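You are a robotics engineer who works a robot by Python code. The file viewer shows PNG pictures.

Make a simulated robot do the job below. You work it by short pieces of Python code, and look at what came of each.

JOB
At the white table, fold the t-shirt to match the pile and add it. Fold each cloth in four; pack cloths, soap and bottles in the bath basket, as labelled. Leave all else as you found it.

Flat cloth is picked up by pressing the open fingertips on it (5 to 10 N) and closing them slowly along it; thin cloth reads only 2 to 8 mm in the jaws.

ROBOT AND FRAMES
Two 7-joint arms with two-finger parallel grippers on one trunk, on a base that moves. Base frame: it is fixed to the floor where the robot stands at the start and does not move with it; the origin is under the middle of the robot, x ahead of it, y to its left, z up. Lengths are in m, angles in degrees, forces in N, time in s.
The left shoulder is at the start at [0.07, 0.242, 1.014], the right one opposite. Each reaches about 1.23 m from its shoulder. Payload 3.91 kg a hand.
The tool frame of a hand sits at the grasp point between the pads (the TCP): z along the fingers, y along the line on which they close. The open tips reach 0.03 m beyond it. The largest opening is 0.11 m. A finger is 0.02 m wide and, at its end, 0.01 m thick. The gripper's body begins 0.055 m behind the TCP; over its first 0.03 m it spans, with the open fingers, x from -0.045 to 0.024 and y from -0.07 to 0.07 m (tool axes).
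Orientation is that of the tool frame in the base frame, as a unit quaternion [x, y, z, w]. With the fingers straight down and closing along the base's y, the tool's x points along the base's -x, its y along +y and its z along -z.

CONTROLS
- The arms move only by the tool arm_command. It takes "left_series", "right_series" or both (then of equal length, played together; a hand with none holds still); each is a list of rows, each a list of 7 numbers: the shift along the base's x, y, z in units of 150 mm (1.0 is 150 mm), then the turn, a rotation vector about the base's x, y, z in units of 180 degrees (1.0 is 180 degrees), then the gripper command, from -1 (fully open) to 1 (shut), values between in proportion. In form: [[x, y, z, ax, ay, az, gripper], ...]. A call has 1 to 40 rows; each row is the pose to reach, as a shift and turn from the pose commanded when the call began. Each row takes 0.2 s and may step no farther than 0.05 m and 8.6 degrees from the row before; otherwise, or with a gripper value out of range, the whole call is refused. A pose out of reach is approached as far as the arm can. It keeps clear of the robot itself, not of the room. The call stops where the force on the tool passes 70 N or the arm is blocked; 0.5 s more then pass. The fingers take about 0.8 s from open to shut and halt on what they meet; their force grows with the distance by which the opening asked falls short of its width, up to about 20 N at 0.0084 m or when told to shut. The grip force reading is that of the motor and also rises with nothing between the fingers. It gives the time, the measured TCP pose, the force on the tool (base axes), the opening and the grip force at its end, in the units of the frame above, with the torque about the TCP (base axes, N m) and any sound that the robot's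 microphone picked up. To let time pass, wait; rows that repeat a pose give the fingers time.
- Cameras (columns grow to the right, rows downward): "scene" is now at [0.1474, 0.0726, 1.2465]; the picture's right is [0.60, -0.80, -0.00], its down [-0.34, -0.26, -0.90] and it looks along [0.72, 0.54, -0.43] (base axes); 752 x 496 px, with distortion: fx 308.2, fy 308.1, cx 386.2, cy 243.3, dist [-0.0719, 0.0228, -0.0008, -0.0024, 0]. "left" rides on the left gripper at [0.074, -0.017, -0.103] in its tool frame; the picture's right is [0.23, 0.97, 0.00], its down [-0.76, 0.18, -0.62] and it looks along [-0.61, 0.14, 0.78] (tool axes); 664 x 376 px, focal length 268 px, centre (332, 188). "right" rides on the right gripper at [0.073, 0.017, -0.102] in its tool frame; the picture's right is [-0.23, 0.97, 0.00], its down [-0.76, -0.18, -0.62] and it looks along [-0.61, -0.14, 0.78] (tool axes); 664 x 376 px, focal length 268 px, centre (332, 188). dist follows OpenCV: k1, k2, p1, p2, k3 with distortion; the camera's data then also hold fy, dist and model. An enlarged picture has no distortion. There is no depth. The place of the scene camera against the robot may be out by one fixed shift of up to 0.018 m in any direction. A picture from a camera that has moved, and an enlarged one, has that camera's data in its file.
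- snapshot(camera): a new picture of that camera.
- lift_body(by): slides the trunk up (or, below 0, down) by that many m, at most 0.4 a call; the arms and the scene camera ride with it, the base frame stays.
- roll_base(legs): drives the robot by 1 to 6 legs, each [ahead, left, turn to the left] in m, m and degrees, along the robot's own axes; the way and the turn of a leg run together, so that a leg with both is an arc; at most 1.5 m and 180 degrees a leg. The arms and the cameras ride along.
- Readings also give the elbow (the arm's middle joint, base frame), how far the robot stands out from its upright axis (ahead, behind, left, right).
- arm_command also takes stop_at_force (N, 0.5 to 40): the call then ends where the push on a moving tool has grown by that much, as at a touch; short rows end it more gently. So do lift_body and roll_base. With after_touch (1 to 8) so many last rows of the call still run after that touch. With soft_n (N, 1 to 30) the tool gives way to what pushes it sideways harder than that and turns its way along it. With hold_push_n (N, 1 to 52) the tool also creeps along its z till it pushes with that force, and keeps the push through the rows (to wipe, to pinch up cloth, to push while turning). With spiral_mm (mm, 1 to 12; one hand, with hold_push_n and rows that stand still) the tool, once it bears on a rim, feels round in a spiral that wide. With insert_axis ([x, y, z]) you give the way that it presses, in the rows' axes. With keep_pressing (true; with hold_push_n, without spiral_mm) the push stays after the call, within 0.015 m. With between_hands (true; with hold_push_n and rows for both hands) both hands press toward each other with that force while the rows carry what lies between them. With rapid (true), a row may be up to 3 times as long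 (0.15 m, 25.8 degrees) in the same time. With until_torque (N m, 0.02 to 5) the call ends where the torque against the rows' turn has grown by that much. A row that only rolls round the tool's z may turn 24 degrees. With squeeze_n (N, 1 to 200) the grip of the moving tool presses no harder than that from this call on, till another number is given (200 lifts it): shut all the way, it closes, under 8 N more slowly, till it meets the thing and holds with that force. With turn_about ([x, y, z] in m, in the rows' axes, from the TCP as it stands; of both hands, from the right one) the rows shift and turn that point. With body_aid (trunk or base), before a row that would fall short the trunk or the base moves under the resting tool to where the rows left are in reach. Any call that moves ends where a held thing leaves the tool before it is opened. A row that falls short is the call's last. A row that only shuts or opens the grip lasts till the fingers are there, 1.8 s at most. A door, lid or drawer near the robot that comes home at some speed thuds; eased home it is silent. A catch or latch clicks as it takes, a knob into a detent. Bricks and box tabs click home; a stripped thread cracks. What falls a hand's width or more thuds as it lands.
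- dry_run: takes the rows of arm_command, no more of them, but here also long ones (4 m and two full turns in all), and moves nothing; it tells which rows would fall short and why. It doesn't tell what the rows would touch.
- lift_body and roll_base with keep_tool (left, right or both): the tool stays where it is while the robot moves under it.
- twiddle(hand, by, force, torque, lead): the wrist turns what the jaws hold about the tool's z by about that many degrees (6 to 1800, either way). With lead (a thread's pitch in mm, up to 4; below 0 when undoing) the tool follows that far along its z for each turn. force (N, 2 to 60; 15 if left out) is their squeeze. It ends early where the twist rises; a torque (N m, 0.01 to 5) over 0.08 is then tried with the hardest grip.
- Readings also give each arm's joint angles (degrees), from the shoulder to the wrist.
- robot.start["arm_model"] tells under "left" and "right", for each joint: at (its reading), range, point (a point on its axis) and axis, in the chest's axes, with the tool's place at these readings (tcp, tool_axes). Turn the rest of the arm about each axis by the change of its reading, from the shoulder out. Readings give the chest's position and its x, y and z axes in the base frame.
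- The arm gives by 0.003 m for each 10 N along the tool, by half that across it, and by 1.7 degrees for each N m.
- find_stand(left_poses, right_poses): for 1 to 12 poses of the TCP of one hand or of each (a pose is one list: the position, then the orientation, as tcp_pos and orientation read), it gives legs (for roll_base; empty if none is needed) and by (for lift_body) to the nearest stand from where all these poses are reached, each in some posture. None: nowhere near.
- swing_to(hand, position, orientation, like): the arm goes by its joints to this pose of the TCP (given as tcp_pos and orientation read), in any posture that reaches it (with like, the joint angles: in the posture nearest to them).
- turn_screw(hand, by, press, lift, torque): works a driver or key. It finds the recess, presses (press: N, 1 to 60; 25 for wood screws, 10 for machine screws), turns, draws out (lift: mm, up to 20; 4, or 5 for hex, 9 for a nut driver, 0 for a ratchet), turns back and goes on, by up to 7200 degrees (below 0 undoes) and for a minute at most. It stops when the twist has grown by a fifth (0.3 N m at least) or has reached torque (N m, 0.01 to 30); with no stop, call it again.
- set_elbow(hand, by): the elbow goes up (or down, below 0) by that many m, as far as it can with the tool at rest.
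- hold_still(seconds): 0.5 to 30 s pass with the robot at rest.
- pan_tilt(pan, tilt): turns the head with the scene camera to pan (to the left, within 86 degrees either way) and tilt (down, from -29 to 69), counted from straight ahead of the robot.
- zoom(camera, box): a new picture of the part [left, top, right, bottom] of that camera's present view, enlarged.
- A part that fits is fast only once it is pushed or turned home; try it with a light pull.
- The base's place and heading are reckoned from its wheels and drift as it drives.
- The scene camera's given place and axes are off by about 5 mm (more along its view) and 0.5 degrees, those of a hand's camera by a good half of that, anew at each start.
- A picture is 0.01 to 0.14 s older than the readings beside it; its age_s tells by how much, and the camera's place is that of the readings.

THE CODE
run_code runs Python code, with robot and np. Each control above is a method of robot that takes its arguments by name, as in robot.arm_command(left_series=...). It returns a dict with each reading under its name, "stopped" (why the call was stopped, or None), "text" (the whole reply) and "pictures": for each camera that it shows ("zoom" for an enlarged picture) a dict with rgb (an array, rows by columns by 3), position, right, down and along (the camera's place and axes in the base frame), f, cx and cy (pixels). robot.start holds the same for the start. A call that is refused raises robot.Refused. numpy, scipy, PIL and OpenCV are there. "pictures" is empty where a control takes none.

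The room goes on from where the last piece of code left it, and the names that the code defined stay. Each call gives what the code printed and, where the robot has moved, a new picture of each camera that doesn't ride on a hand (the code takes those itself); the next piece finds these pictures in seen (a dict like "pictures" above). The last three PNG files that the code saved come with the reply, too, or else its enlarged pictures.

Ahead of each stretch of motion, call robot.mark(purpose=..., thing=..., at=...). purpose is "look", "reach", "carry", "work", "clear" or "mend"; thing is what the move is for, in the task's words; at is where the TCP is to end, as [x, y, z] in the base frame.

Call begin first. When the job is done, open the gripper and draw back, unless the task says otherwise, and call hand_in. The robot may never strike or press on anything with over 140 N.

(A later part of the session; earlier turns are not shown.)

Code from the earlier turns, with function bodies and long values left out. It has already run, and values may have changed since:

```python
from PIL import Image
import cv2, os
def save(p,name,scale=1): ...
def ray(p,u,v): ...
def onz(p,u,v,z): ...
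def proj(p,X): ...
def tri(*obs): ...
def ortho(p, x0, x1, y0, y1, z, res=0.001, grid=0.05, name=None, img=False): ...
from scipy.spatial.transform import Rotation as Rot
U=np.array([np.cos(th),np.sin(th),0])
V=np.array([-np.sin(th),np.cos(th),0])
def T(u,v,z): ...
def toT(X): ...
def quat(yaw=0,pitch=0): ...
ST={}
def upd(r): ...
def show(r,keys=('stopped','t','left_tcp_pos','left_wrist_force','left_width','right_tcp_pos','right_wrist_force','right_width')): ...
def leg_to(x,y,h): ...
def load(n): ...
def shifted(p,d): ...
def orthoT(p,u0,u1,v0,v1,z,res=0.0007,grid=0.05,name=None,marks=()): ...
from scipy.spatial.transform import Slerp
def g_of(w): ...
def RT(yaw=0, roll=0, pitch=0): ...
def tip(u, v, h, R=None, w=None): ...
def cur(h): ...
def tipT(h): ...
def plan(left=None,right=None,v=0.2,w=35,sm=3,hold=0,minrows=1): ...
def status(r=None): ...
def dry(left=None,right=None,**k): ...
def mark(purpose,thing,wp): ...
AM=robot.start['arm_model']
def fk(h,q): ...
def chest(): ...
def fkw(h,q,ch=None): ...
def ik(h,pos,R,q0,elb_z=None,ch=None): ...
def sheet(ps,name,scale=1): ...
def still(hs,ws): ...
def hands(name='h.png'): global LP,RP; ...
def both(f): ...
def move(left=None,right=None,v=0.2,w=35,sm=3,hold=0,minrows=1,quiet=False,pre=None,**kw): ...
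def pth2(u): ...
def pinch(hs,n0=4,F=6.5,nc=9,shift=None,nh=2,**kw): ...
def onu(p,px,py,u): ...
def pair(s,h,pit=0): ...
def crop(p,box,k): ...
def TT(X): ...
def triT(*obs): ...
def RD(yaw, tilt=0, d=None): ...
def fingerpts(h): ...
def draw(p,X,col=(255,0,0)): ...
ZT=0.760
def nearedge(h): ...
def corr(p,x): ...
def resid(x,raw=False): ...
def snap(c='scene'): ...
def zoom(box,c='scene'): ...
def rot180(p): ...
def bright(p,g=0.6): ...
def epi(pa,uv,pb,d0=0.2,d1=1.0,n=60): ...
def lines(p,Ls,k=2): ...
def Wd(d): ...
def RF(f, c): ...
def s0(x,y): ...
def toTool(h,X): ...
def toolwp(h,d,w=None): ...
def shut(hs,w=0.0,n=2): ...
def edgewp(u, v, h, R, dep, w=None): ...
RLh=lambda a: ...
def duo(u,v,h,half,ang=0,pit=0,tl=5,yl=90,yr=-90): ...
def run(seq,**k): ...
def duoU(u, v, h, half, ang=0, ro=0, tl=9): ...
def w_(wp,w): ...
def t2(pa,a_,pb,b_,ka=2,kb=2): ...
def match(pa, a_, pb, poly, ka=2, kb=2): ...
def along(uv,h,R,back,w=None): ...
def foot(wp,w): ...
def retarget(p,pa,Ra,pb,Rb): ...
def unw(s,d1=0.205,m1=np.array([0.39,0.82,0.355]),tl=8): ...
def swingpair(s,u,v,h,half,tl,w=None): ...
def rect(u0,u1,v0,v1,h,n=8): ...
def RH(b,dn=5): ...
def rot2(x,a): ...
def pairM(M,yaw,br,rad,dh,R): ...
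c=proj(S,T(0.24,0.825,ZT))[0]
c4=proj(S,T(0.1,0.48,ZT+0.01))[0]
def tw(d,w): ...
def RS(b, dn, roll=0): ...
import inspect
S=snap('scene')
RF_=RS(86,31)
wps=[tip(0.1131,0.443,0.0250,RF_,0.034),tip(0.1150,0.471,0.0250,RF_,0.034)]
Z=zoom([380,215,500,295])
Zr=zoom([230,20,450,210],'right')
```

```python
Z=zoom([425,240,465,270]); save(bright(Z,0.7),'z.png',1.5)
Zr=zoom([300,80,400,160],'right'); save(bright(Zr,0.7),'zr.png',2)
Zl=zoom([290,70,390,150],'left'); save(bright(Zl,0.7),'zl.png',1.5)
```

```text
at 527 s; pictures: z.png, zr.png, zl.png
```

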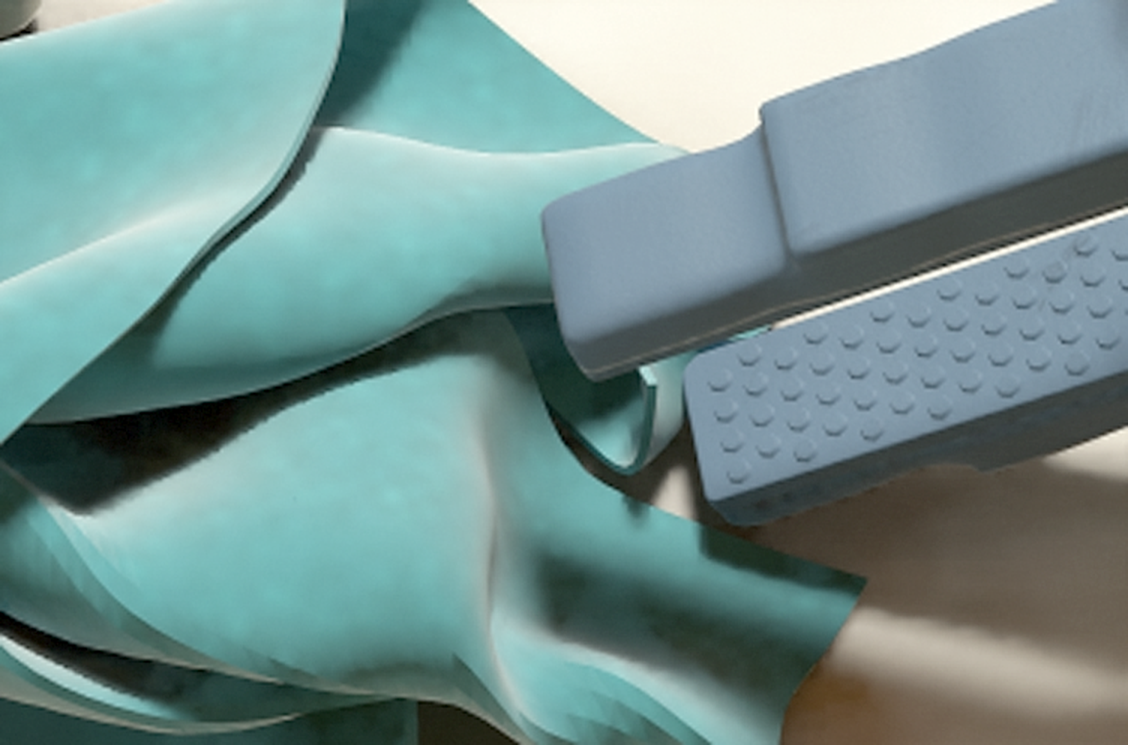

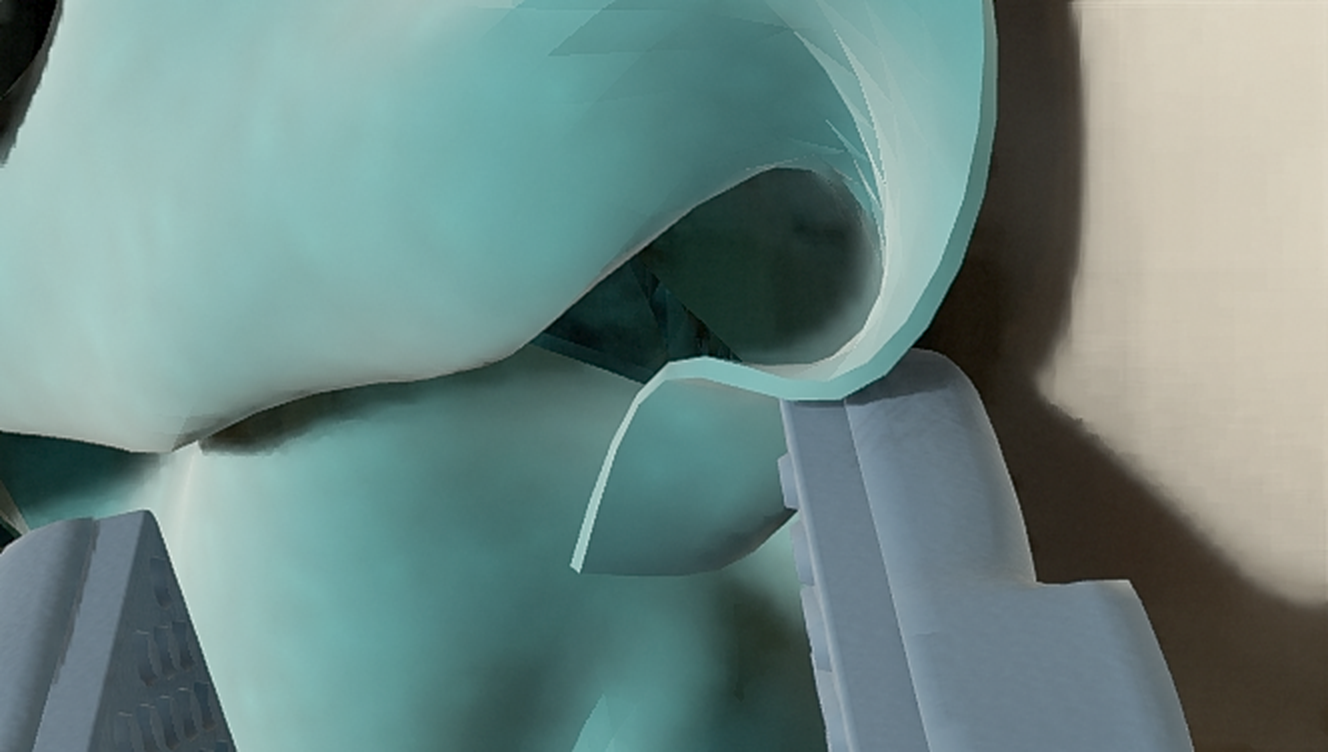

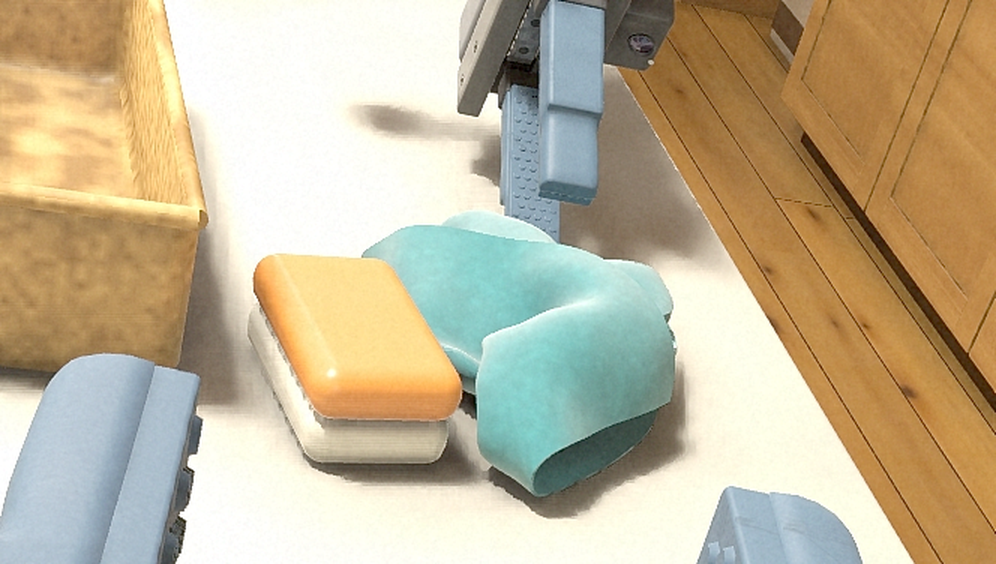

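```python
X,e=t2(Z,(650,383),Zr,(577,570),1.5,2); print('corner',X,e, toTool('right',T(X[0],X[1],ZT+X[2])))
# side edge of the flap, seen in both
for a in [(651,410),(645,450),(630,470),(600,455),(570,428),(553,405)]:
    m=match(Z,a,Zr,[(577,570),(620,575),(690,572),(750,545),(795,510)],1.5,2); print(a,m, toTool('right',T(m[0][0],m[0][1],ZT+m[0][2])))
p,R=cur('right')
# points of the front edge in the right camera, cut with planes of tool x
for a in [(577,570),(610,465),(640,400),(670,365),(710,365),(770,385),(830,392),(880,365),(930,310),(970,220),(988,100)]:
    o,d=ray(Zr,a[0]/2,a[1]/2); ol=R.inv().apply(o-p)-[0,0,.03]; dl=R.inv().apply(d)
    print(a,[ (ol+dl*(x-ol[0])/dl[0]).round(4).tolist() for x in (-0.005,0.005,0.015)])
```

```text
corner [0.1155 0.4694 0.0201] [0.0001, 0.0001] [0.0011 0.0049 0.0014]
(651, 410) (array([0.1136, 0.4693, 0.0169]), np.float64(0.0), array([629., 575.])) [-0.0008  0.0077  0.0029]
(645, 450) (array([0.1116, 0.4695, 0.0106]), np.float64(0.0), array([719., 559.])) [-0.0028  0.0131  0.0062]
(630, 470) (array([0.1106, 0.4711, 0.0078]), np.float64(0.0), array([744., 548.])) [-0.0039  0.0147  0.0089]
(600, 455) (array([0.1102, 0.4758, 0.0135]), np.float64(0.0), array([631., 575.])) [-0.0047  0.0074  0.01  ]
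(570, 428) (array([0.1119, 0.4787, 0.0162]), np.float64(0.0022), array([577., 570.])) [-0.0032  0.0036  0.0112]
(553, 405) (array([0.1133, 0.4793, 0.0168]), np.float64(0.0055), array([577., 570.])) [-0.0018  0.0027  0.0115]
(577, 570) [[-0.005, 0.004, 0.0126], [0.005, 0.0056, -0.0061], [0.015, 0.0072, -0.0247]]
(610, 465) [[-0.005, 0.0067, 0.0263], [0.005, 0.0079, 0.0059], [0.015, 0.0092, -0.0145]]
(640, 400) [[-0.005, 0.0092, 0.0354], [0.005, 0.0101, 0.0138], [0.015, 0.011, -0.0078]]
(670, 365) [[-0.005, 0.0117, 0.0401], [0.005, 0.0123, 0.0179], [0.015, 0.0129, -0.0043]]
(710, 365) [[-0.005, 0.0145, 0.0386], [0.005, 0.0147, 0.0166], [0.015, 0.015, -0.0054]]
(770, 385) [[-0.005, 0.0184, 0.0333], [0.005, 0.0181, 0.012], [0.015, 0.0178, -0.0094]]
(830, 392) [[-0.005, 0.0223, 0.0302], [0.005, 0.0215, 0.0093], [0.015, 0.0207, -0.0117]]
(880, 365) [[-0.005, 0.026, 0.0327], [0.005, 0.0248, 0.0114], [0.015, 0.0235, -0.0098]]
(930, 310) [[-0.005, 0.0305, 0.0398], [0.005, 0.0286, 0.0176], [0.015, 0.0268, -0.0046]]
(970, 220) [[-0.005, 0.0354, 0.0539], [0.005, 0.033, 0.0299], [0.015, 0.0305, 0.0059]]
(988, 100) [[-0.005, 0.0404, 0.0773], [0.005, 0.0373, 0.0503], [0.015, 0.0342, 0.0233]]
at 527 s; pictures: none, as the robot has not moved
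```

```python
Z=zoom([385,237,435,277]); save(bright(Z,0.65),'z.png',1.5)
Zl=zoom([328,98,378,144],'left'); save(bright(Zl,0.65),'zl.png',2)
Zr=zoom([240,10,380,150],'right'); save(bright(Zr,0.7),'zr.png',2)
```

```text
at 527 s; pictures: z.png, zl.png, zr.png
```

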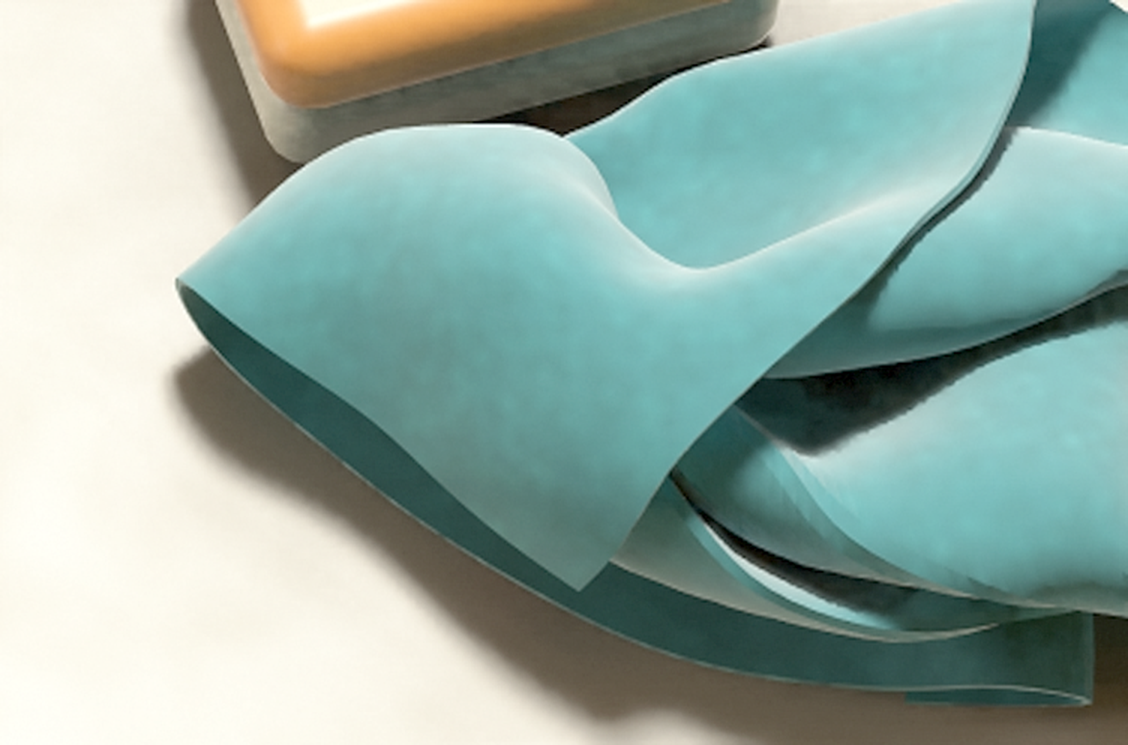

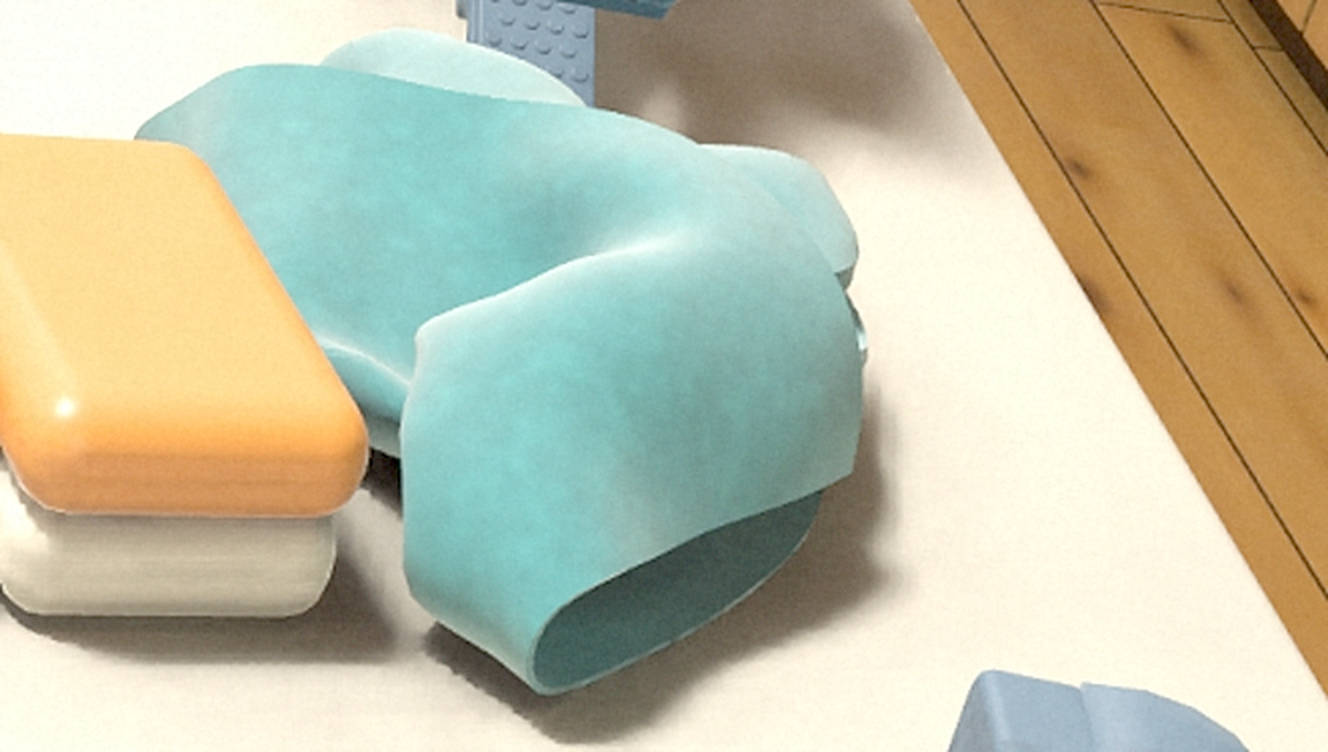

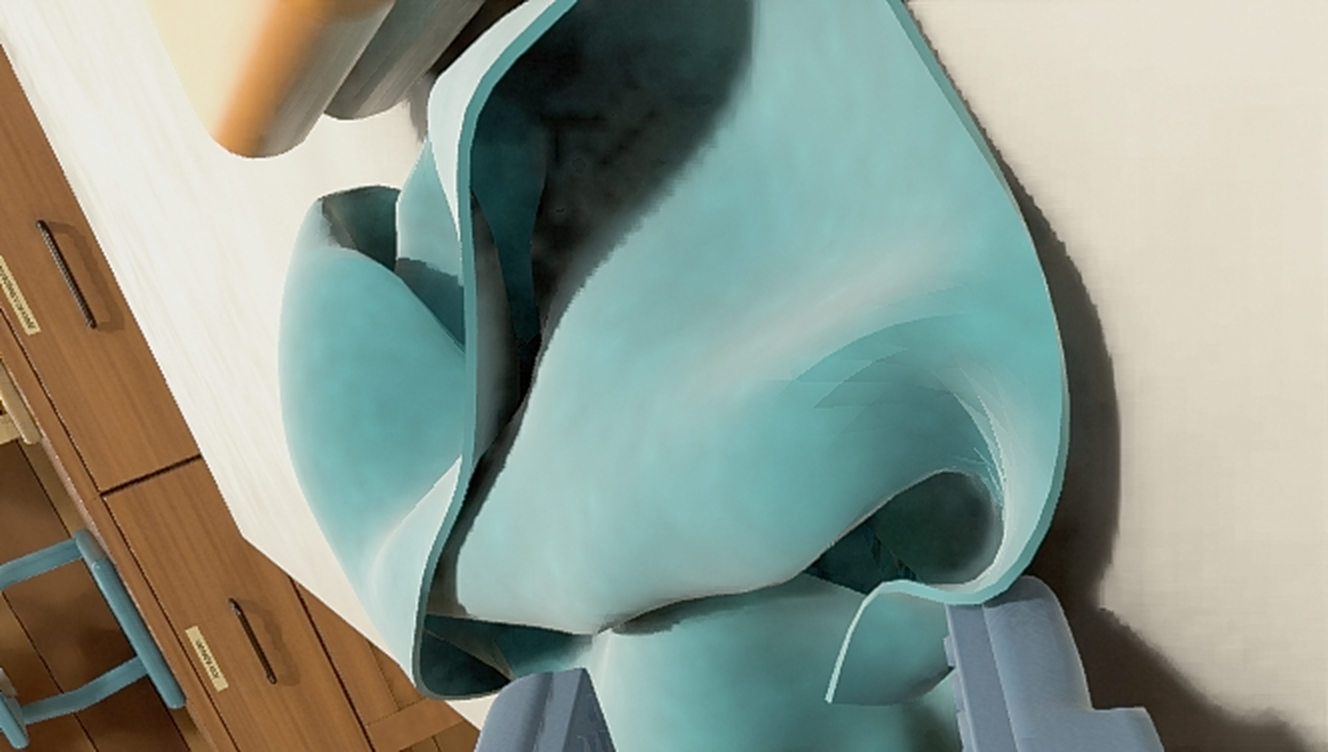

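```python
print('E',t2(Z,(581,590),Zl,(853,473),1.5,2))
top_l=[(853,473),(790,497),(720,525),(650,556),(590,584),(552,612),(535,645),(534,675),(548,692)]
for a in [(540,562),(480,522),(440,485),(390,435),(330,388),(260,343),(215,310),(182,282)]:
    print('E-D top',a,match(Z,a,Zl,top_l,1.5,2))
low_l=[(548,692),(590,683),(660,650),(720,615),(770,578),(805,540),(823,492)]
for a in [(200,330),(240,375),(320,442),(420,520),(520,585),(600,628)]:
    print('low',a,match(Z,a,Zl,low_l,1.5,2))
ef_l=[(853,473),(858,420),(862,370),(850,310),(830,260),(790,210),(740,170),(690,140),(620,110),(520,98),(400,82),(300,65),(240,66),(190,95),(140,132)]
for a in [(610,560),(640,520),(670,475),(710,425),(765,378),(830,320),(900,245),(980,165),(1020,80)]:
    print('E-F',a,match(Z,a,Zl,ef_l,1.5,2))
ef_r=[(500,690),(430,695),(416,680),(425,600),(445,540),(468,470),(470,350),(465,230),(465,150),(480,90),(530,35),(570,0)]
for a in [(640,520),(670,475),(710,425),(765,378),(830,320),(900,245),(980,165),(1020,80)]:
    print('E-F r',a,match(Z,a,Zr,ef_r,1.5,2))
```

```text
E (array([0.091 , 0.5755, 0.0203]), [0.0007, 0.0007])
E-D top (540, 562) (array([0.0972, 0.5797, 0.0191]), np.float64(0.0), array([816., 487.]))
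E-D top (480, 522) (array([0.1031, 0.5872, 0.0218]), np.float64(0.0), array([796., 495.]))
E-D top (440, 485) (array([0.1099, 0.5915, 0.0213]), np.float64(0.0), array([759., 509.]))
E-D top (390, 435) (array([0.1197, 0.5969, 0.0193]), np.float64(0.0), array([700., 534.]))
E-D top (330, 388) (array([0.1281, 0.604 , 0.0197]), np.float64(0.0), array([657., 553.]))
E-D top (260, 343) (array([0.1351, 0.6129, 0.0225]), np.float64(0.0), array([630., 565.]))
E-D top (215, 310) (array([0.1464, 0.6177, 0.0134]), np.float64(0.0), array([542., 632.]))
E-D top (182, 282) (array([0.1479, 0.6222, 0.0197]), np.float64(0.0004), array([552., 612.]))
low (200, 330) (array([0.1456, 0.6207, 0.0072]), np.float64(0.0031), array([548., 692.]))
low (240, 375) (array([0.1417, 0.6147, 0.0022]), np.float64(0.0), array([548., 692.]))
low (320, 442) (array([ 0.131 ,  0.6047, -0.0013]), np.float64(0.0), array([597., 680.]))
low (420, 520) (array([ 0.1168,  0.5924, -0.0018]), np.float64(0.0), array([669., 645.]))
low (520, 585) (array([ 0.1058,  0.5798, -0.0043]), np.float64(0.0), array([714., 619.]))
low (600, 628) (array([ 0.1006,  0.5689, -0.0106]), np.float64(0.0), array([717., 617.]))
E-F (610, 560) (array([0.0913, 0.5715, 0.0287]), np.float64(0.0001), array([859., 405.]))
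E-F (640, 520) (array([0.093 , 0.5675, 0.0361]), np.float64(0.0), array([857., 344.]))
E-F (670, 475) (array([0.0961, 0.5633, 0.042 ]), np.float64(0.0001), array([842., 289.]))
E-F (710, 425) (array([0.1006, 0.5573, 0.0464]), np.float64(0.0001), array([813., 238.]))
E-F (765, 378) (array([0.1056, 0.549 , 0.0482]), np.float64(0.0), array([769., 194.]))
E-F (830, 320) (array([0.1128, 0.5386, 0.0487]), np.float64(0.0001), array([707., 150.]))
E-F (900, 245) (array([0.1239, 0.5265, 0.0472]), np.float64(0.0), array([615., 109.]))
E-F (980, 165) (array([0.1392, 0.5112, 0.0398]), np.float64(0.0001), array([483.,  93.]))
E-F (1020, 80) (array([0.1548, 0.5014, 0.0352]), np.float64(0.0001), array([364.,  76.]))
E-F r (640, 520) (array([0.0959, 0.5667, 0.0305]), np.float64(0.0001), array([498., 690.]))
E-F r (670, 475) (array([0.0993, 0.5622, 0.0359]), np.float64(0.0), array([469., 692.]))
E-F r (710, 425) (array([0.1031, 0.5564, 0.0415]), np.float64(0.0001), array([439., 694.]))
E-F r (765, 378) (array([0.1076, 0.5482, 0.0446]), np.float64(0.0), array([425., 689.]))
E-F r (830, 320) (array([0.1144, 0.538 , 0.0459]), np.float64(0.0), array([418., 666.]))
E-F r (900, 245) (array([0.1261, 0.5256, 0.0433]), np.float64(0.0), array([427., 595.]))
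E-F r (980, 165) (array([0.1409, 0.5104, 0.0368]), np.float64(0.0), array([466., 475.]))
E-F r (1020, 80) (array([0.1559, 0.5009, 0.0333]), np.float64(0.0), array([469., 332.]))
at 527 s; pictures: none, as the robot has not moved
```

```python
print(np.array(AM['left']['range']).round(0).tolist()); print(np.array(AM['right']['range']).round(0).tolist())
ql=np.array(ST['left_joint angles']);qr=np.array(ST['right_joint angles'])
for b in(-50,-65,-80,-95):
    for ro in(0,180):
        wp=tip(0.125,0.575,0.03,RS(b,31,ro)); print('L',b,ro,ik('left',wp[0],wp[1],ql))
for b in(40,55,70):
    for dn in (15,30):
        wp=tip(0.125,0.565,0.04,RS(b,dn,0)); print('R',b,dn,ik('right',wp[0],wp[1],qr))
```

```text
[[-66.0, 170.0], [-23.0, 147.0], [-147.0, 147.0], [2.0, 144.0], [-164.0, 164.0], [-115.0, 115.0], [-172.0, 172.0]]
[[-66.0, 170.0], [-23.0, 147.0], [-147.0, 147.0], [2.0, 144.0], [-164.0, 164.0], [-115.0, 115.0], [-172.0, 172.0]]
L -50 0 (array([  71.,   27., -125.,  122.,  -19.,  -54., -172.]), 0.0, 0.0, array([0.13, 1.15, 1.13]))
L -50 180 (array([ 17.,  31., -65., 122.,   3., -45., -60.]), 0.0, 0.0, array([-0.17,  1.19,  0.86]))
L -65 0 (array([   9.,   27.,  -51.,  120., -147.,   44.,  -99.]), 0.0, 0.0, array([-0.23,  1.16,  0.83]))
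L -65 180 (array([ 34.,  37., -80., 120.,  17., -33., -63.]), 0.0, 0.0, array([-0.07,  1.23,  0.94]))
L -80 0 (array([  23.,   34.,  -63.,  116., -125.,   38., -112.]), 0.0, 0.0, array([-0.13,  1.21,  0.89]))
L -80 180 (array([  55.,   38., -100.,  116.,   31.,  -18.,  -69.]), 0.0, 0.0, array([0.04, 1.24, 1.05]))
L -95 0 (array([  39.,   36.,  -77.,  112.,  -99.,   35., -133.]), 0.0, 0.0, array([-0.04,  1.23,  0.96]))
L -95 180 (array([  26.,   32.,  -61.,  112., -103.,   47.,   44.]), 0.0, 0.0, array([-0.11,  1.2 ,  0.89]))
R 40 15 (array([ 32.,  61., -89., 126., -58., -34.,  15.]), 0.0, 0.0, array([-0.18, -0.01,  1.06]))
R 40 30 (array([  47.,   61., -101.,  130.,  -26.,  -38.,   -6.]), 0.0, 0.0, array([-0.12, -0.01,  1.1 ]))
R 55 15 (array([  8.,  59., -56., 123., -44.,  -3.,  -8.]), 0.0, 0.0, array([-0.27,  0.  ,  1.01]))
R 55 30 (array([  56.,   63., -107.,  127.,  -25.,  -20.,  -10.]), 0.0, 0.0, array([-0.11, -0.02,  1.14]))
R 70 15 (array([ 23.,  62., -69., 118., -22.,  12., -27.]), 0.0, 0.0, array([-0.21, -0.01,  1.05]))
R 70 30 (array([  65.,   62., -115.,  123.,  -30.,   -4.,   -8.]), 0.0, 0.0, array([-0.08, -0.01,  1.18]))
at 527 s; pictures: none, as the robot has not moved
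```

```python
Zg=zoom([315,40,385,115],'left'); im=bright(Zg,0.6)['rgb'].copy(); im=cv2.resize(im,None,fx=2,fy=2,interpolation=cv2.INTER_CUBIC)
p,R=cur('right')
for z in(-0.055,-0.085):
    q=proj(Zg,[p+R.apply([x,y,z]) for x,y in[(-.045,-.07),(.024,-.07),(.024,.07),(-.045,.07)]])*2
    cv2.polylines(im,[q.round().astype(np.int32)],True,(255,0,0),1)
Image.fromarray(im).save('zg.png')
Zs=zoom([455,210,535,275]); im=cv2.resize(bright(Zs,0.6)['rgb'],None,fx=1.5,fy=1.5,interpolation=cv2.INTER_CUBIC)
for z in(-0.055,-0.085):
    q=proj(Zs,[p+R.apply([x,y,z]) for x,y in[(-.045,-.07),(.024,-.07),(.024,.07),(-.045,.07)]])*1.5
    cv2.polylines(im,[q.round().astype(np.int32)],True,(255,0,0),1)
Image.fromarray(im).save('zs.png')
```

```text
at 527 s; pictures: zg.png, zs.png
```

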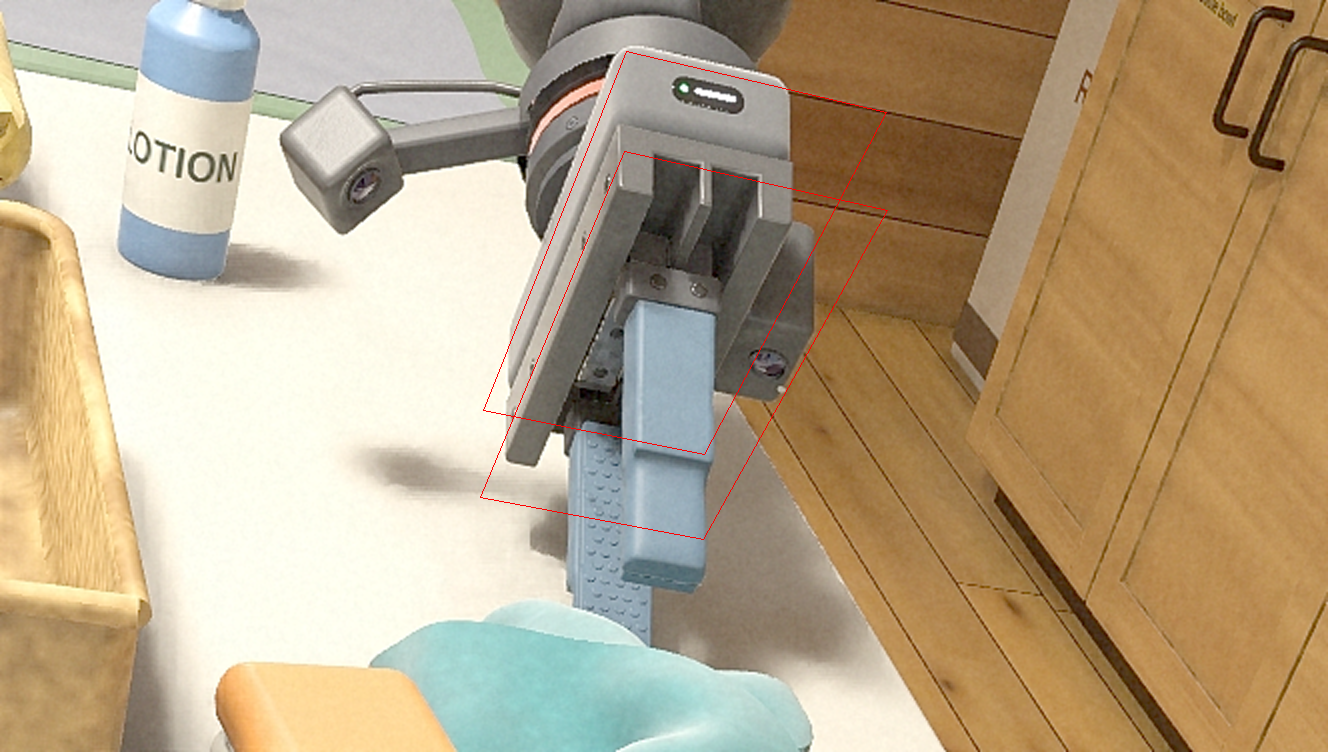

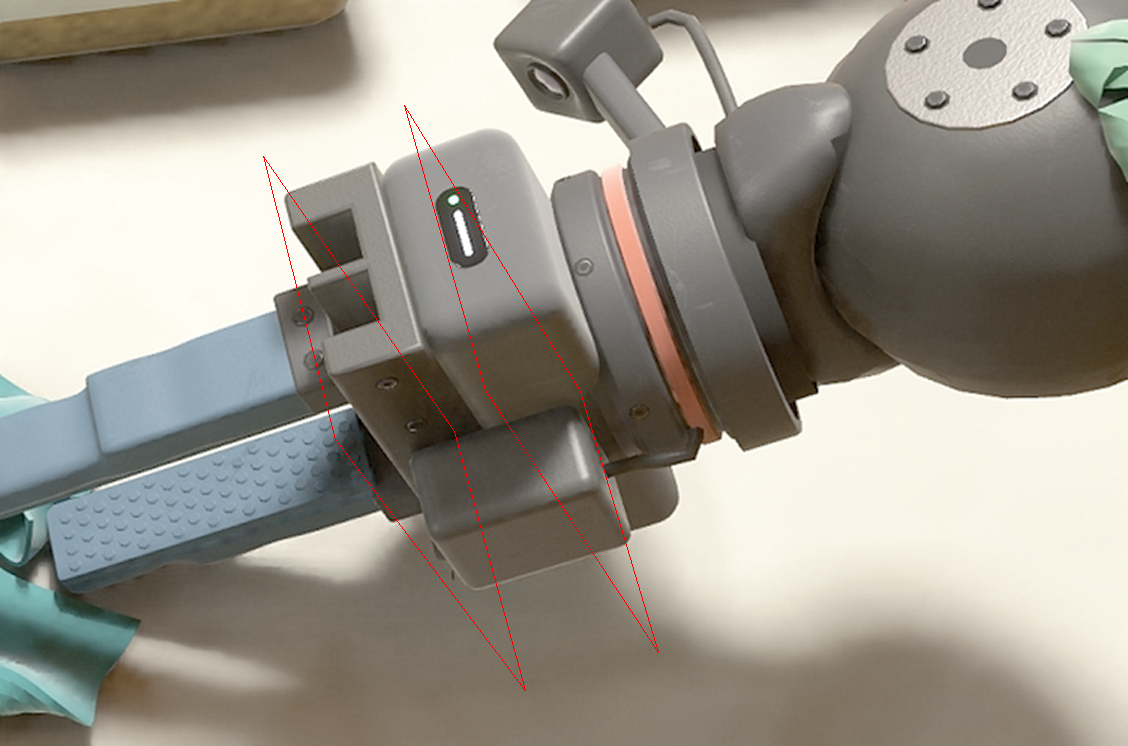

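```python
RE=RS(-50,17,180); print(RE.apply([1,0,0])@np.array([U,V,[0,0,1]]).T)
p0,R0=cur('left'); sl=Slerp([0,1],Rot.concatenate([R0,RE]))
L=[tip(0.285,0.96,0.232,sl(0.08),0.042),tip(0.20,0.80,0.20,sl(0.5),0.06),tip(0.085,0.635,0.085,sl(0.97),0.076),tip(0.097,0.603,0.054,RE,0.076)]
pr,Rr=cur('right'); RW=RH(105,20); sr=Slerp([0,1],Rot.concatenate([Rr,RW]))
Rr_=[tip(0.113,0.445,0.033,Rr,0.034),tip(0.12,0.40,0.10,sr(0.25),0.032),tip(0.15,0.40,0.17,sr(0.85),0.03),tip(0.16,0.41,0.18,RW,0.028)]
dry(L,Rr_,v=[0.08,0.2,0.2,0.08],w=40)
q=ql
for wp in L:
    o=ik('left',wp[0],wp[1],q);q=o[0];print(o)
q=qr
for wp in Rr_:
    o=ik('right',wp[0],wp[1],q);q=o[0];print(o)
```

```text
[ 7.66044443e-01  6.42787610e-01 -1.11022302e-16]
21 rows: every row is in reach
(array([ 46.,  63., -66.,  96., -16.,  66., -97.]), 0.0, 0.0, array([-0.12,  1.4 ,  1.13]))
(array([ 35.,  62., -68., 120.,   2.,  21., -83.]), 0.0, 0.0, array([-0.15,  1.4 ,  1.09]))
(array([  3.,  37., -55., 129.,  -5., -27., -63.]), 0.0, 0.0, array([-0.28,  1.24,  0.87]))
(array([  3.,  32., -55., 125.,  -5., -28., -63.]), 0.0, 0.0, array([-0.28,  1.2 ,  0.84]))
(array([  58.,   72., -103.,  115.,  -37.,   27.,  -12.]), 0.0, 0.0, array([-0.17, -0.05,  1.19]))
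(array([ 57.,  78., -95., 115., -30.,  39., -40.]), 0.0, 0.0, array([-0.21, -0.07,  1.22]))
(array([ 56.,  75., -85., 110., -29.,  58., -92.]), 0.0, 0.0, array([-0.18, -0.06,  1.21]))
(array([  56.,   73.,  -83.,  109.,  -31.,   61., -103.]), 0.0, 0.0, array([-0.17, -0.06,  1.2 ]))
at 527 s; pictures: scene
```

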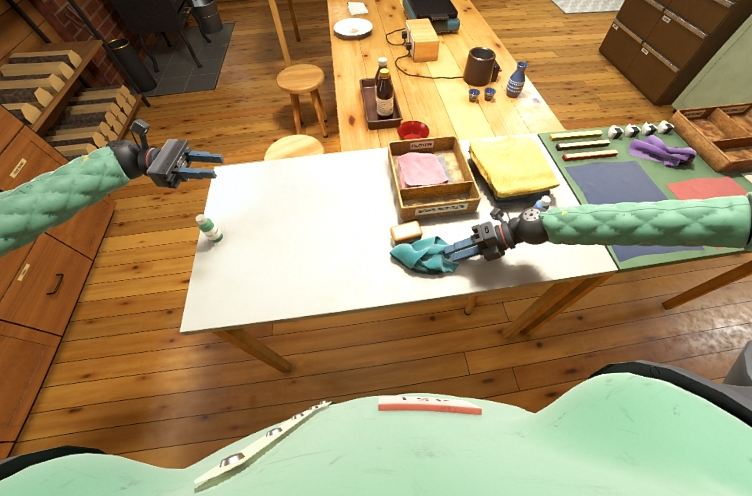

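```python
mark('reach','teal cloth',L[-1])
r=move(L,Rr_,v=[0.08,0.2,0.2,0.08],w=40)
Z=zoom([375,232,435,280]); save(bright(Z,0.7),'z.png',1.5)
Zl=zoom([220,20,480,210],'left'); save(bright(Zl,0.6),'zl.png',2)
```

```text
left tip [0.0975 0.604  0.0537] F [-0.2, 0.2, -1.1] w 0.0752 gf 0.1 q [-2.0, 29.1, -49.2, 125.3, 2.7, -28.5, -75.7] elb [-0.32  1.18  0.82]
right tip [0.1607 0.4105 0.1799] F [1.3, 3.8, -0.2] w 0.0288 gf 0.1 q [54.0, 72.9, -80.5, 109.7, -31.8, 61.4, -102.4] elb [-0.17 -0.05  1.2 ]
at 532 s; pictures: scene, z.png, zl.png
```

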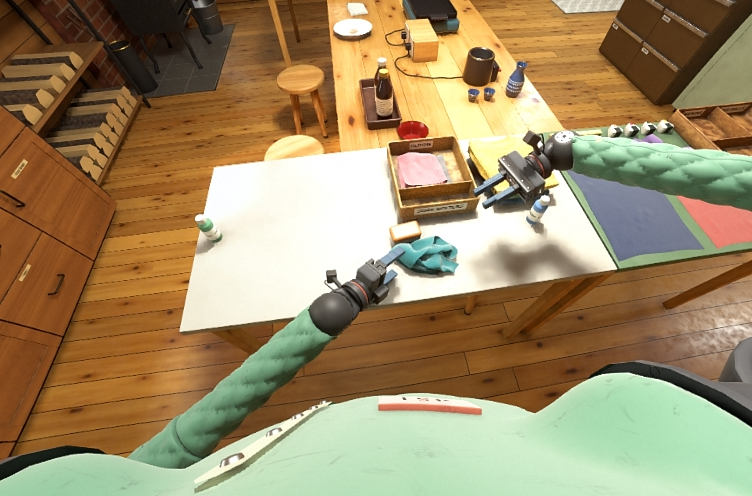

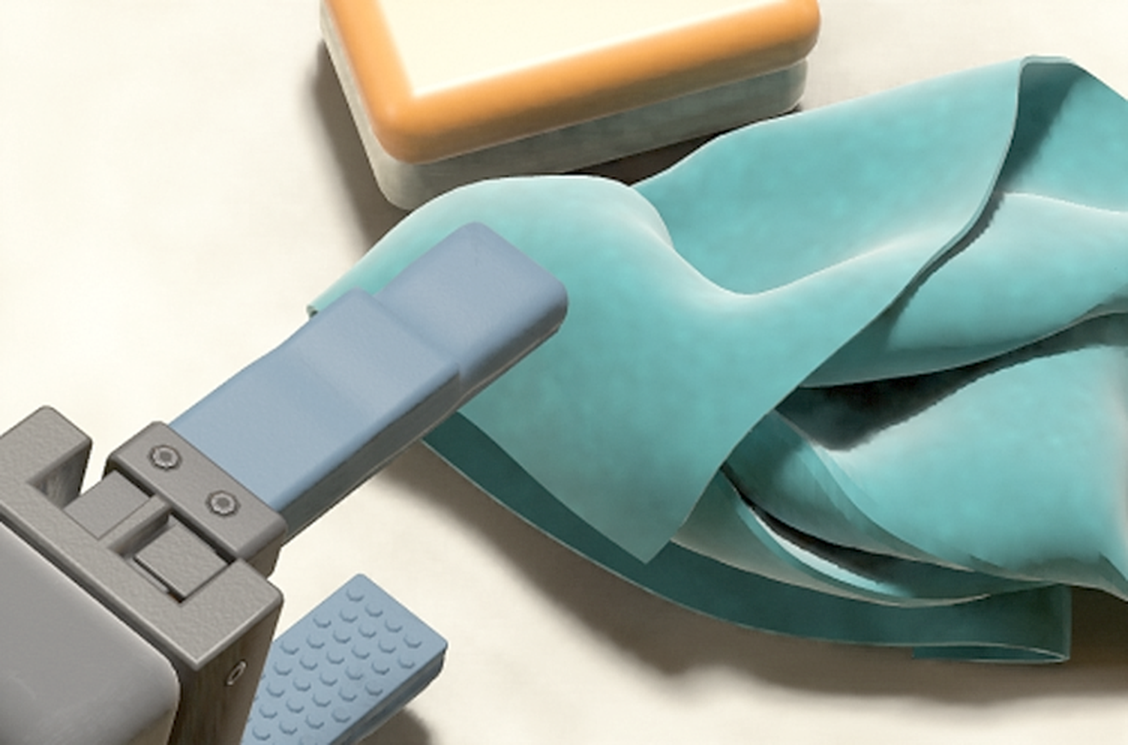

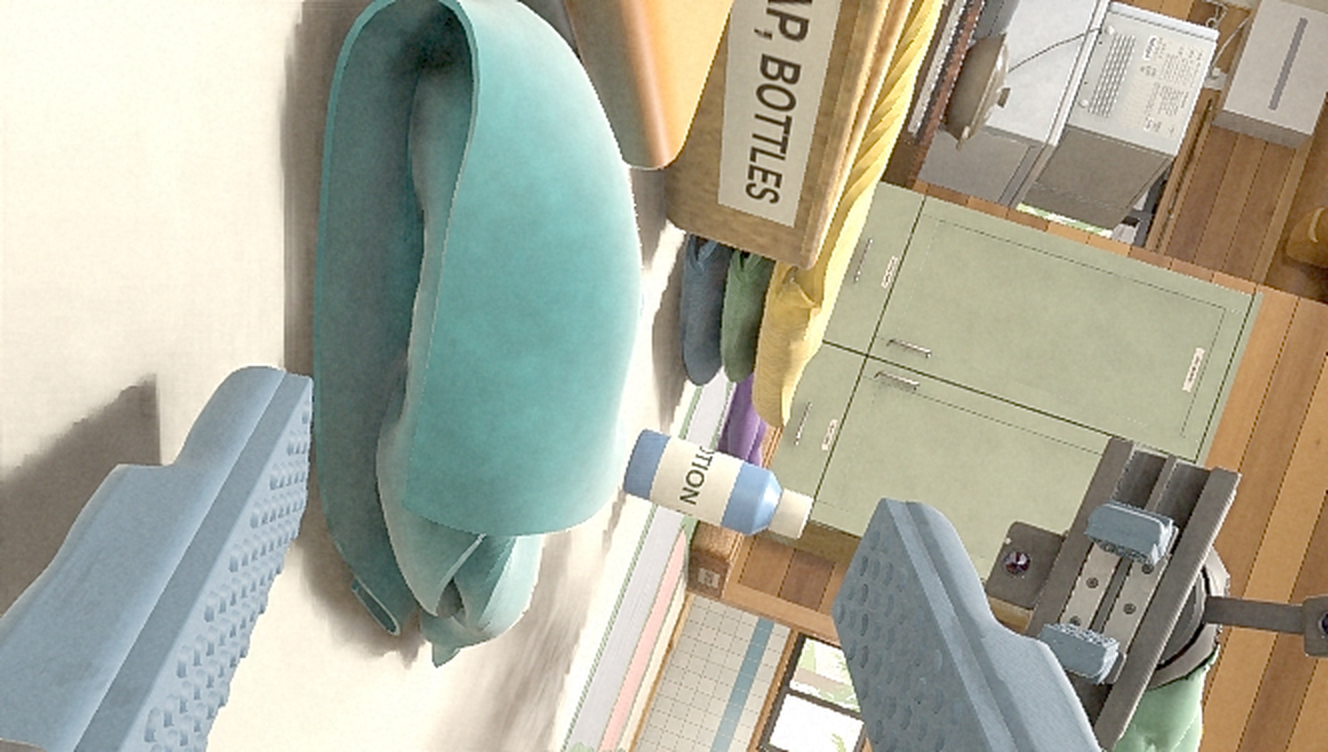

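```python
def tl_(X): return toTool('left',T(X[0],X[1],ZT+X[2]))
X,e=t2(Z,(647,562),Zl,(402,505),1.5,2); print('E',X,e,tl_(X))
top=[(402,505),(410,440),(425,350),(443,250),(460,170),(474,110),(475,40),(458,5)]
for a in [(610,537),(570,510),(530,478),(495,443),(465,417)]:
    m=match(Z,a,Zl,top,1.5,2);print('top',a,m,tl_(m[0]))
low=[(400,630),(355,575),(330,530),(318,460),(314,370),(316,260),(320,170),(330,80),(355,25)]
for a in [(430,445),(480,482),(540,522),(600,560),(660,592),(730,620),(800,637)]:
    m=match(Z,a,Zl,low,1.5,2);print('low',a,m,tl_(m[0]))
# layer 2 (rolled fold) silhouette
l2=[(432,612),(405,580),(388,530),(379,470),(388,420),(405,370),(416,290),(420,220),(411,150),(415,90)]
for a in [(678,543),(720,562),(780,582),(850,598),(910,604)]:
    m=match(Z,a,Zl,l2,1.5,2);print('l2',a,m,tl_(m[0]))
print('lower pad tip corners',t2(Z,(360,574),Zl,(311,378),1.5,2))
p,R=cur('left'); print(TT(p+R.apply([0.01,-0.0376,0.03])),TT(p+R.apply([0.01,0.0376,0.03])))
for a in l2:
    print(a,[TT(onz(Zl,a[0]/2,a[1]/2,ZT+h)).round(3).tolist() for h in (0.004,0.008,0.012)], tl_(TT(onz(Zl,a[0]/2,a[1]/2,ZT+0.008))))
```

```text
E [0.092  0.5735 0.0185] [0.0006, 0.0006] [-0.0241 -0.0276  0.0293]
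top (610, 537) (array([0.0985, 0.5787, 0.0178]), np.float64(0.0), array([408., 458.])) [-0.0158 -0.0283  0.0297]
top (570, 510) (array([0.1043, 0.5844, 0.0182]), np.float64(0.0001), array([414., 417.])) [-0.0077 -0.0282  0.029 ]
top (530, 478) (array([0.1109, 0.59  , 0.0186]), np.float64(0.0001), array([422., 368.])) [ 0.0009 -0.0279  0.0289]
top (495, 443) (array([0.1184, 0.5947, 0.0184]), np.float64(0.0001), array([432., 312.])) [ 0.0097 -0.0278  0.0301]
top (465, 417) (array([0.1239, 0.5989, 0.0187]), np.float64(0.0001), array([440., 268.])) [ 0.0166 -0.0274  0.0304]
low (430, 445) (array([ 0.1307,  0.6035, -0.0022]), np.float64(0.0), array([320., 168.])) [ 0.0246 -0.0472  0.0374]
low (480, 482) (array([ 0.1223,  0.5962, -0.0021]), np.float64(0.0001), array([317., 244.])) [ 0.0135 -0.047   0.0375]
low (540, 522) (array([ 0.113 ,  0.5873, -0.002 ]), np.float64(0.0002), array([315., 322.])) [ 0.0006 -0.0465  0.0382]
low (600, 560) (array([ 0.1045,  0.5784, -0.0019]), np.float64(0.0001), array([315., 388.])) [-0.0116 -0.0459  0.0394]
low (660, 592) (array([ 0.0967,  0.5695, -0.0015]), np.float64(0.0001), array([317., 446.])) [-0.0233 -0.0449  0.041 ]
low (730, 620) (array([ 0.0899,  0.5588, -0.0014]), np.float64(0.0), array([324., 496.])) [-0.0354 -0.0436  0.0446]
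low (800, 637) (array([ 0.0854,  0.5476, -0.0024]), np.float64(0.0001), array([330., 528.])) [-0.046  -0.0428  0.0502]
l2 (678, 543) (array([0.1004, 0.5663, 0.0088]), np.float64(0.0), array([382., 451.])) [-0.0224 -0.0337  0.0426]
l2 (720, 562) (array([0.0961, 0.56  , 0.0082]), np.float64(0.0), array([381., 481.])) [-0.0298 -0.0336  0.0447]
l2 (780, 582) (array([0.0907, 0.5509, 0.0088]), np.float64(0.0), array([386., 519.])) [-0.0398 -0.0319  0.0478]
l2 (850, 598) (array([0.0855, 0.5401, 0.01  ]), np.float64(0.0), array([397., 556.])) [-0.0507 -0.0292  0.0521]
l2 (910, 604) (array([0.0831, 0.5304, 0.0096]), np.float64(0.0001), array([403., 574.])) [-0.0588 -0.0278  0.0578]
lower pad tip corners (array([0.0976, 0.6205, 0.0166]), [0.0007, 0.0007])
[0.0982 0.6191 0.0179] [0.1121 0.6018 0.0897]
(432, 612) [[0.08, 0.475, 0.004], [0.079, 0.49, 0.008], [0.078, 0.505, 0.012]] [-0.0878 -0.0208  0.0851]
(405, 580) [[0.083, 0.508, 0.004], [0.082, 0.522, 0.008], [0.082, 0.535, 0.012]] [-0.0648 -0.0275  0.0642]
(388, 530) [[0.09, 0.533, 0.004], [0.089, 0.545, 0.008], [0.088, 0.557, 0.012]] [-0.0446 -0.0316  0.0514]
(379, 470) [[0.099, 0.551, 0.004], [0.098, 0.562, 0.008], [0.096, 0.573, 0.012]] [-0.0272 -0.0341  0.0439]
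(388, 420) [[0.108, 0.557, 0.004], [0.106, 0.567, 0.008], [0.104, 0.578, 0.012]] [-0.0177 -0.0337  0.0454]
(405, 370) [[0.118, 0.558, 0.004], [0.115, 0.568, 0.008], [0.112, 0.579, 0.012]] [-0.0098 -0.0323  0.0503]
(416, 290) [[0.13, 0.567, 0.004], [0.127, 0.577, 0.008], [0.123, 0.588, 0.012]] [ 0.0048 -0.0322  0.0509]
(420, 220) [[0.138, 0.577, 0.004], [0.135, 0.587, 0.008], [0.131, 0.596, 0.012]] [ 0.0169 -0.0328  0.0491]
(411, 150) [[0.144, 0.591, 0.004], [0.139, 0.6, 0.008], [0.135, 0.608, 0.012]] [ 0.0288 -0.0349  0.0427]
(415, 90) [[0.15, 0.597, 0.004], [0.145, 0.606, 0.008], [0.141, 0.614, 0.012]] [ 0.0372 -0.0353  0.0417]
at 532 s; pictures: none, as the robot has not moved
```

```python
t0=tipT('left'); dv=np.array([np.cos(np.radians(-50)),np.sin(np.radians(-50))])
def eP(d,h,w): return tip(t0[0]+d*dv[0],t0[1]+d*dv[1],h,RE,w)
L=[eP(0.018,0.0497,0.076),eP(0.047,0.0495,0.076)]
mark('reach','teal cloth',L[-1])
r=move(left=L,v=0.05,sm=2)
Zl=zoom([220,20,480,210],'left'); save(bright(Zl,0.6),'zl.png',2)
Z=zoom([375,232,435,280]); save(bright(Z,0.7),'z.png',1.5)
```

```text
left tip [0.128  0.5679 0.0499] F [-0.4, 0.2, -1.1] w 0.0752 gf 0.0 q [1.8, 25.0, -50.7, 121.1, 3.1, -29.3, -75.7] elb [-0.29  1.14  0.81]
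right tip [0.1605 0.4105 0.18  ] F [0.8, 4.1, -0.2] w 0.0288 gf 0.0 q [54.0, 72.9, -80.5, 109.8, -31.8, 61.4, -102.4] elb [-0.18 -0.05  1.2 ]
at 534 s; pictures: scene, zl.png, z.png
```

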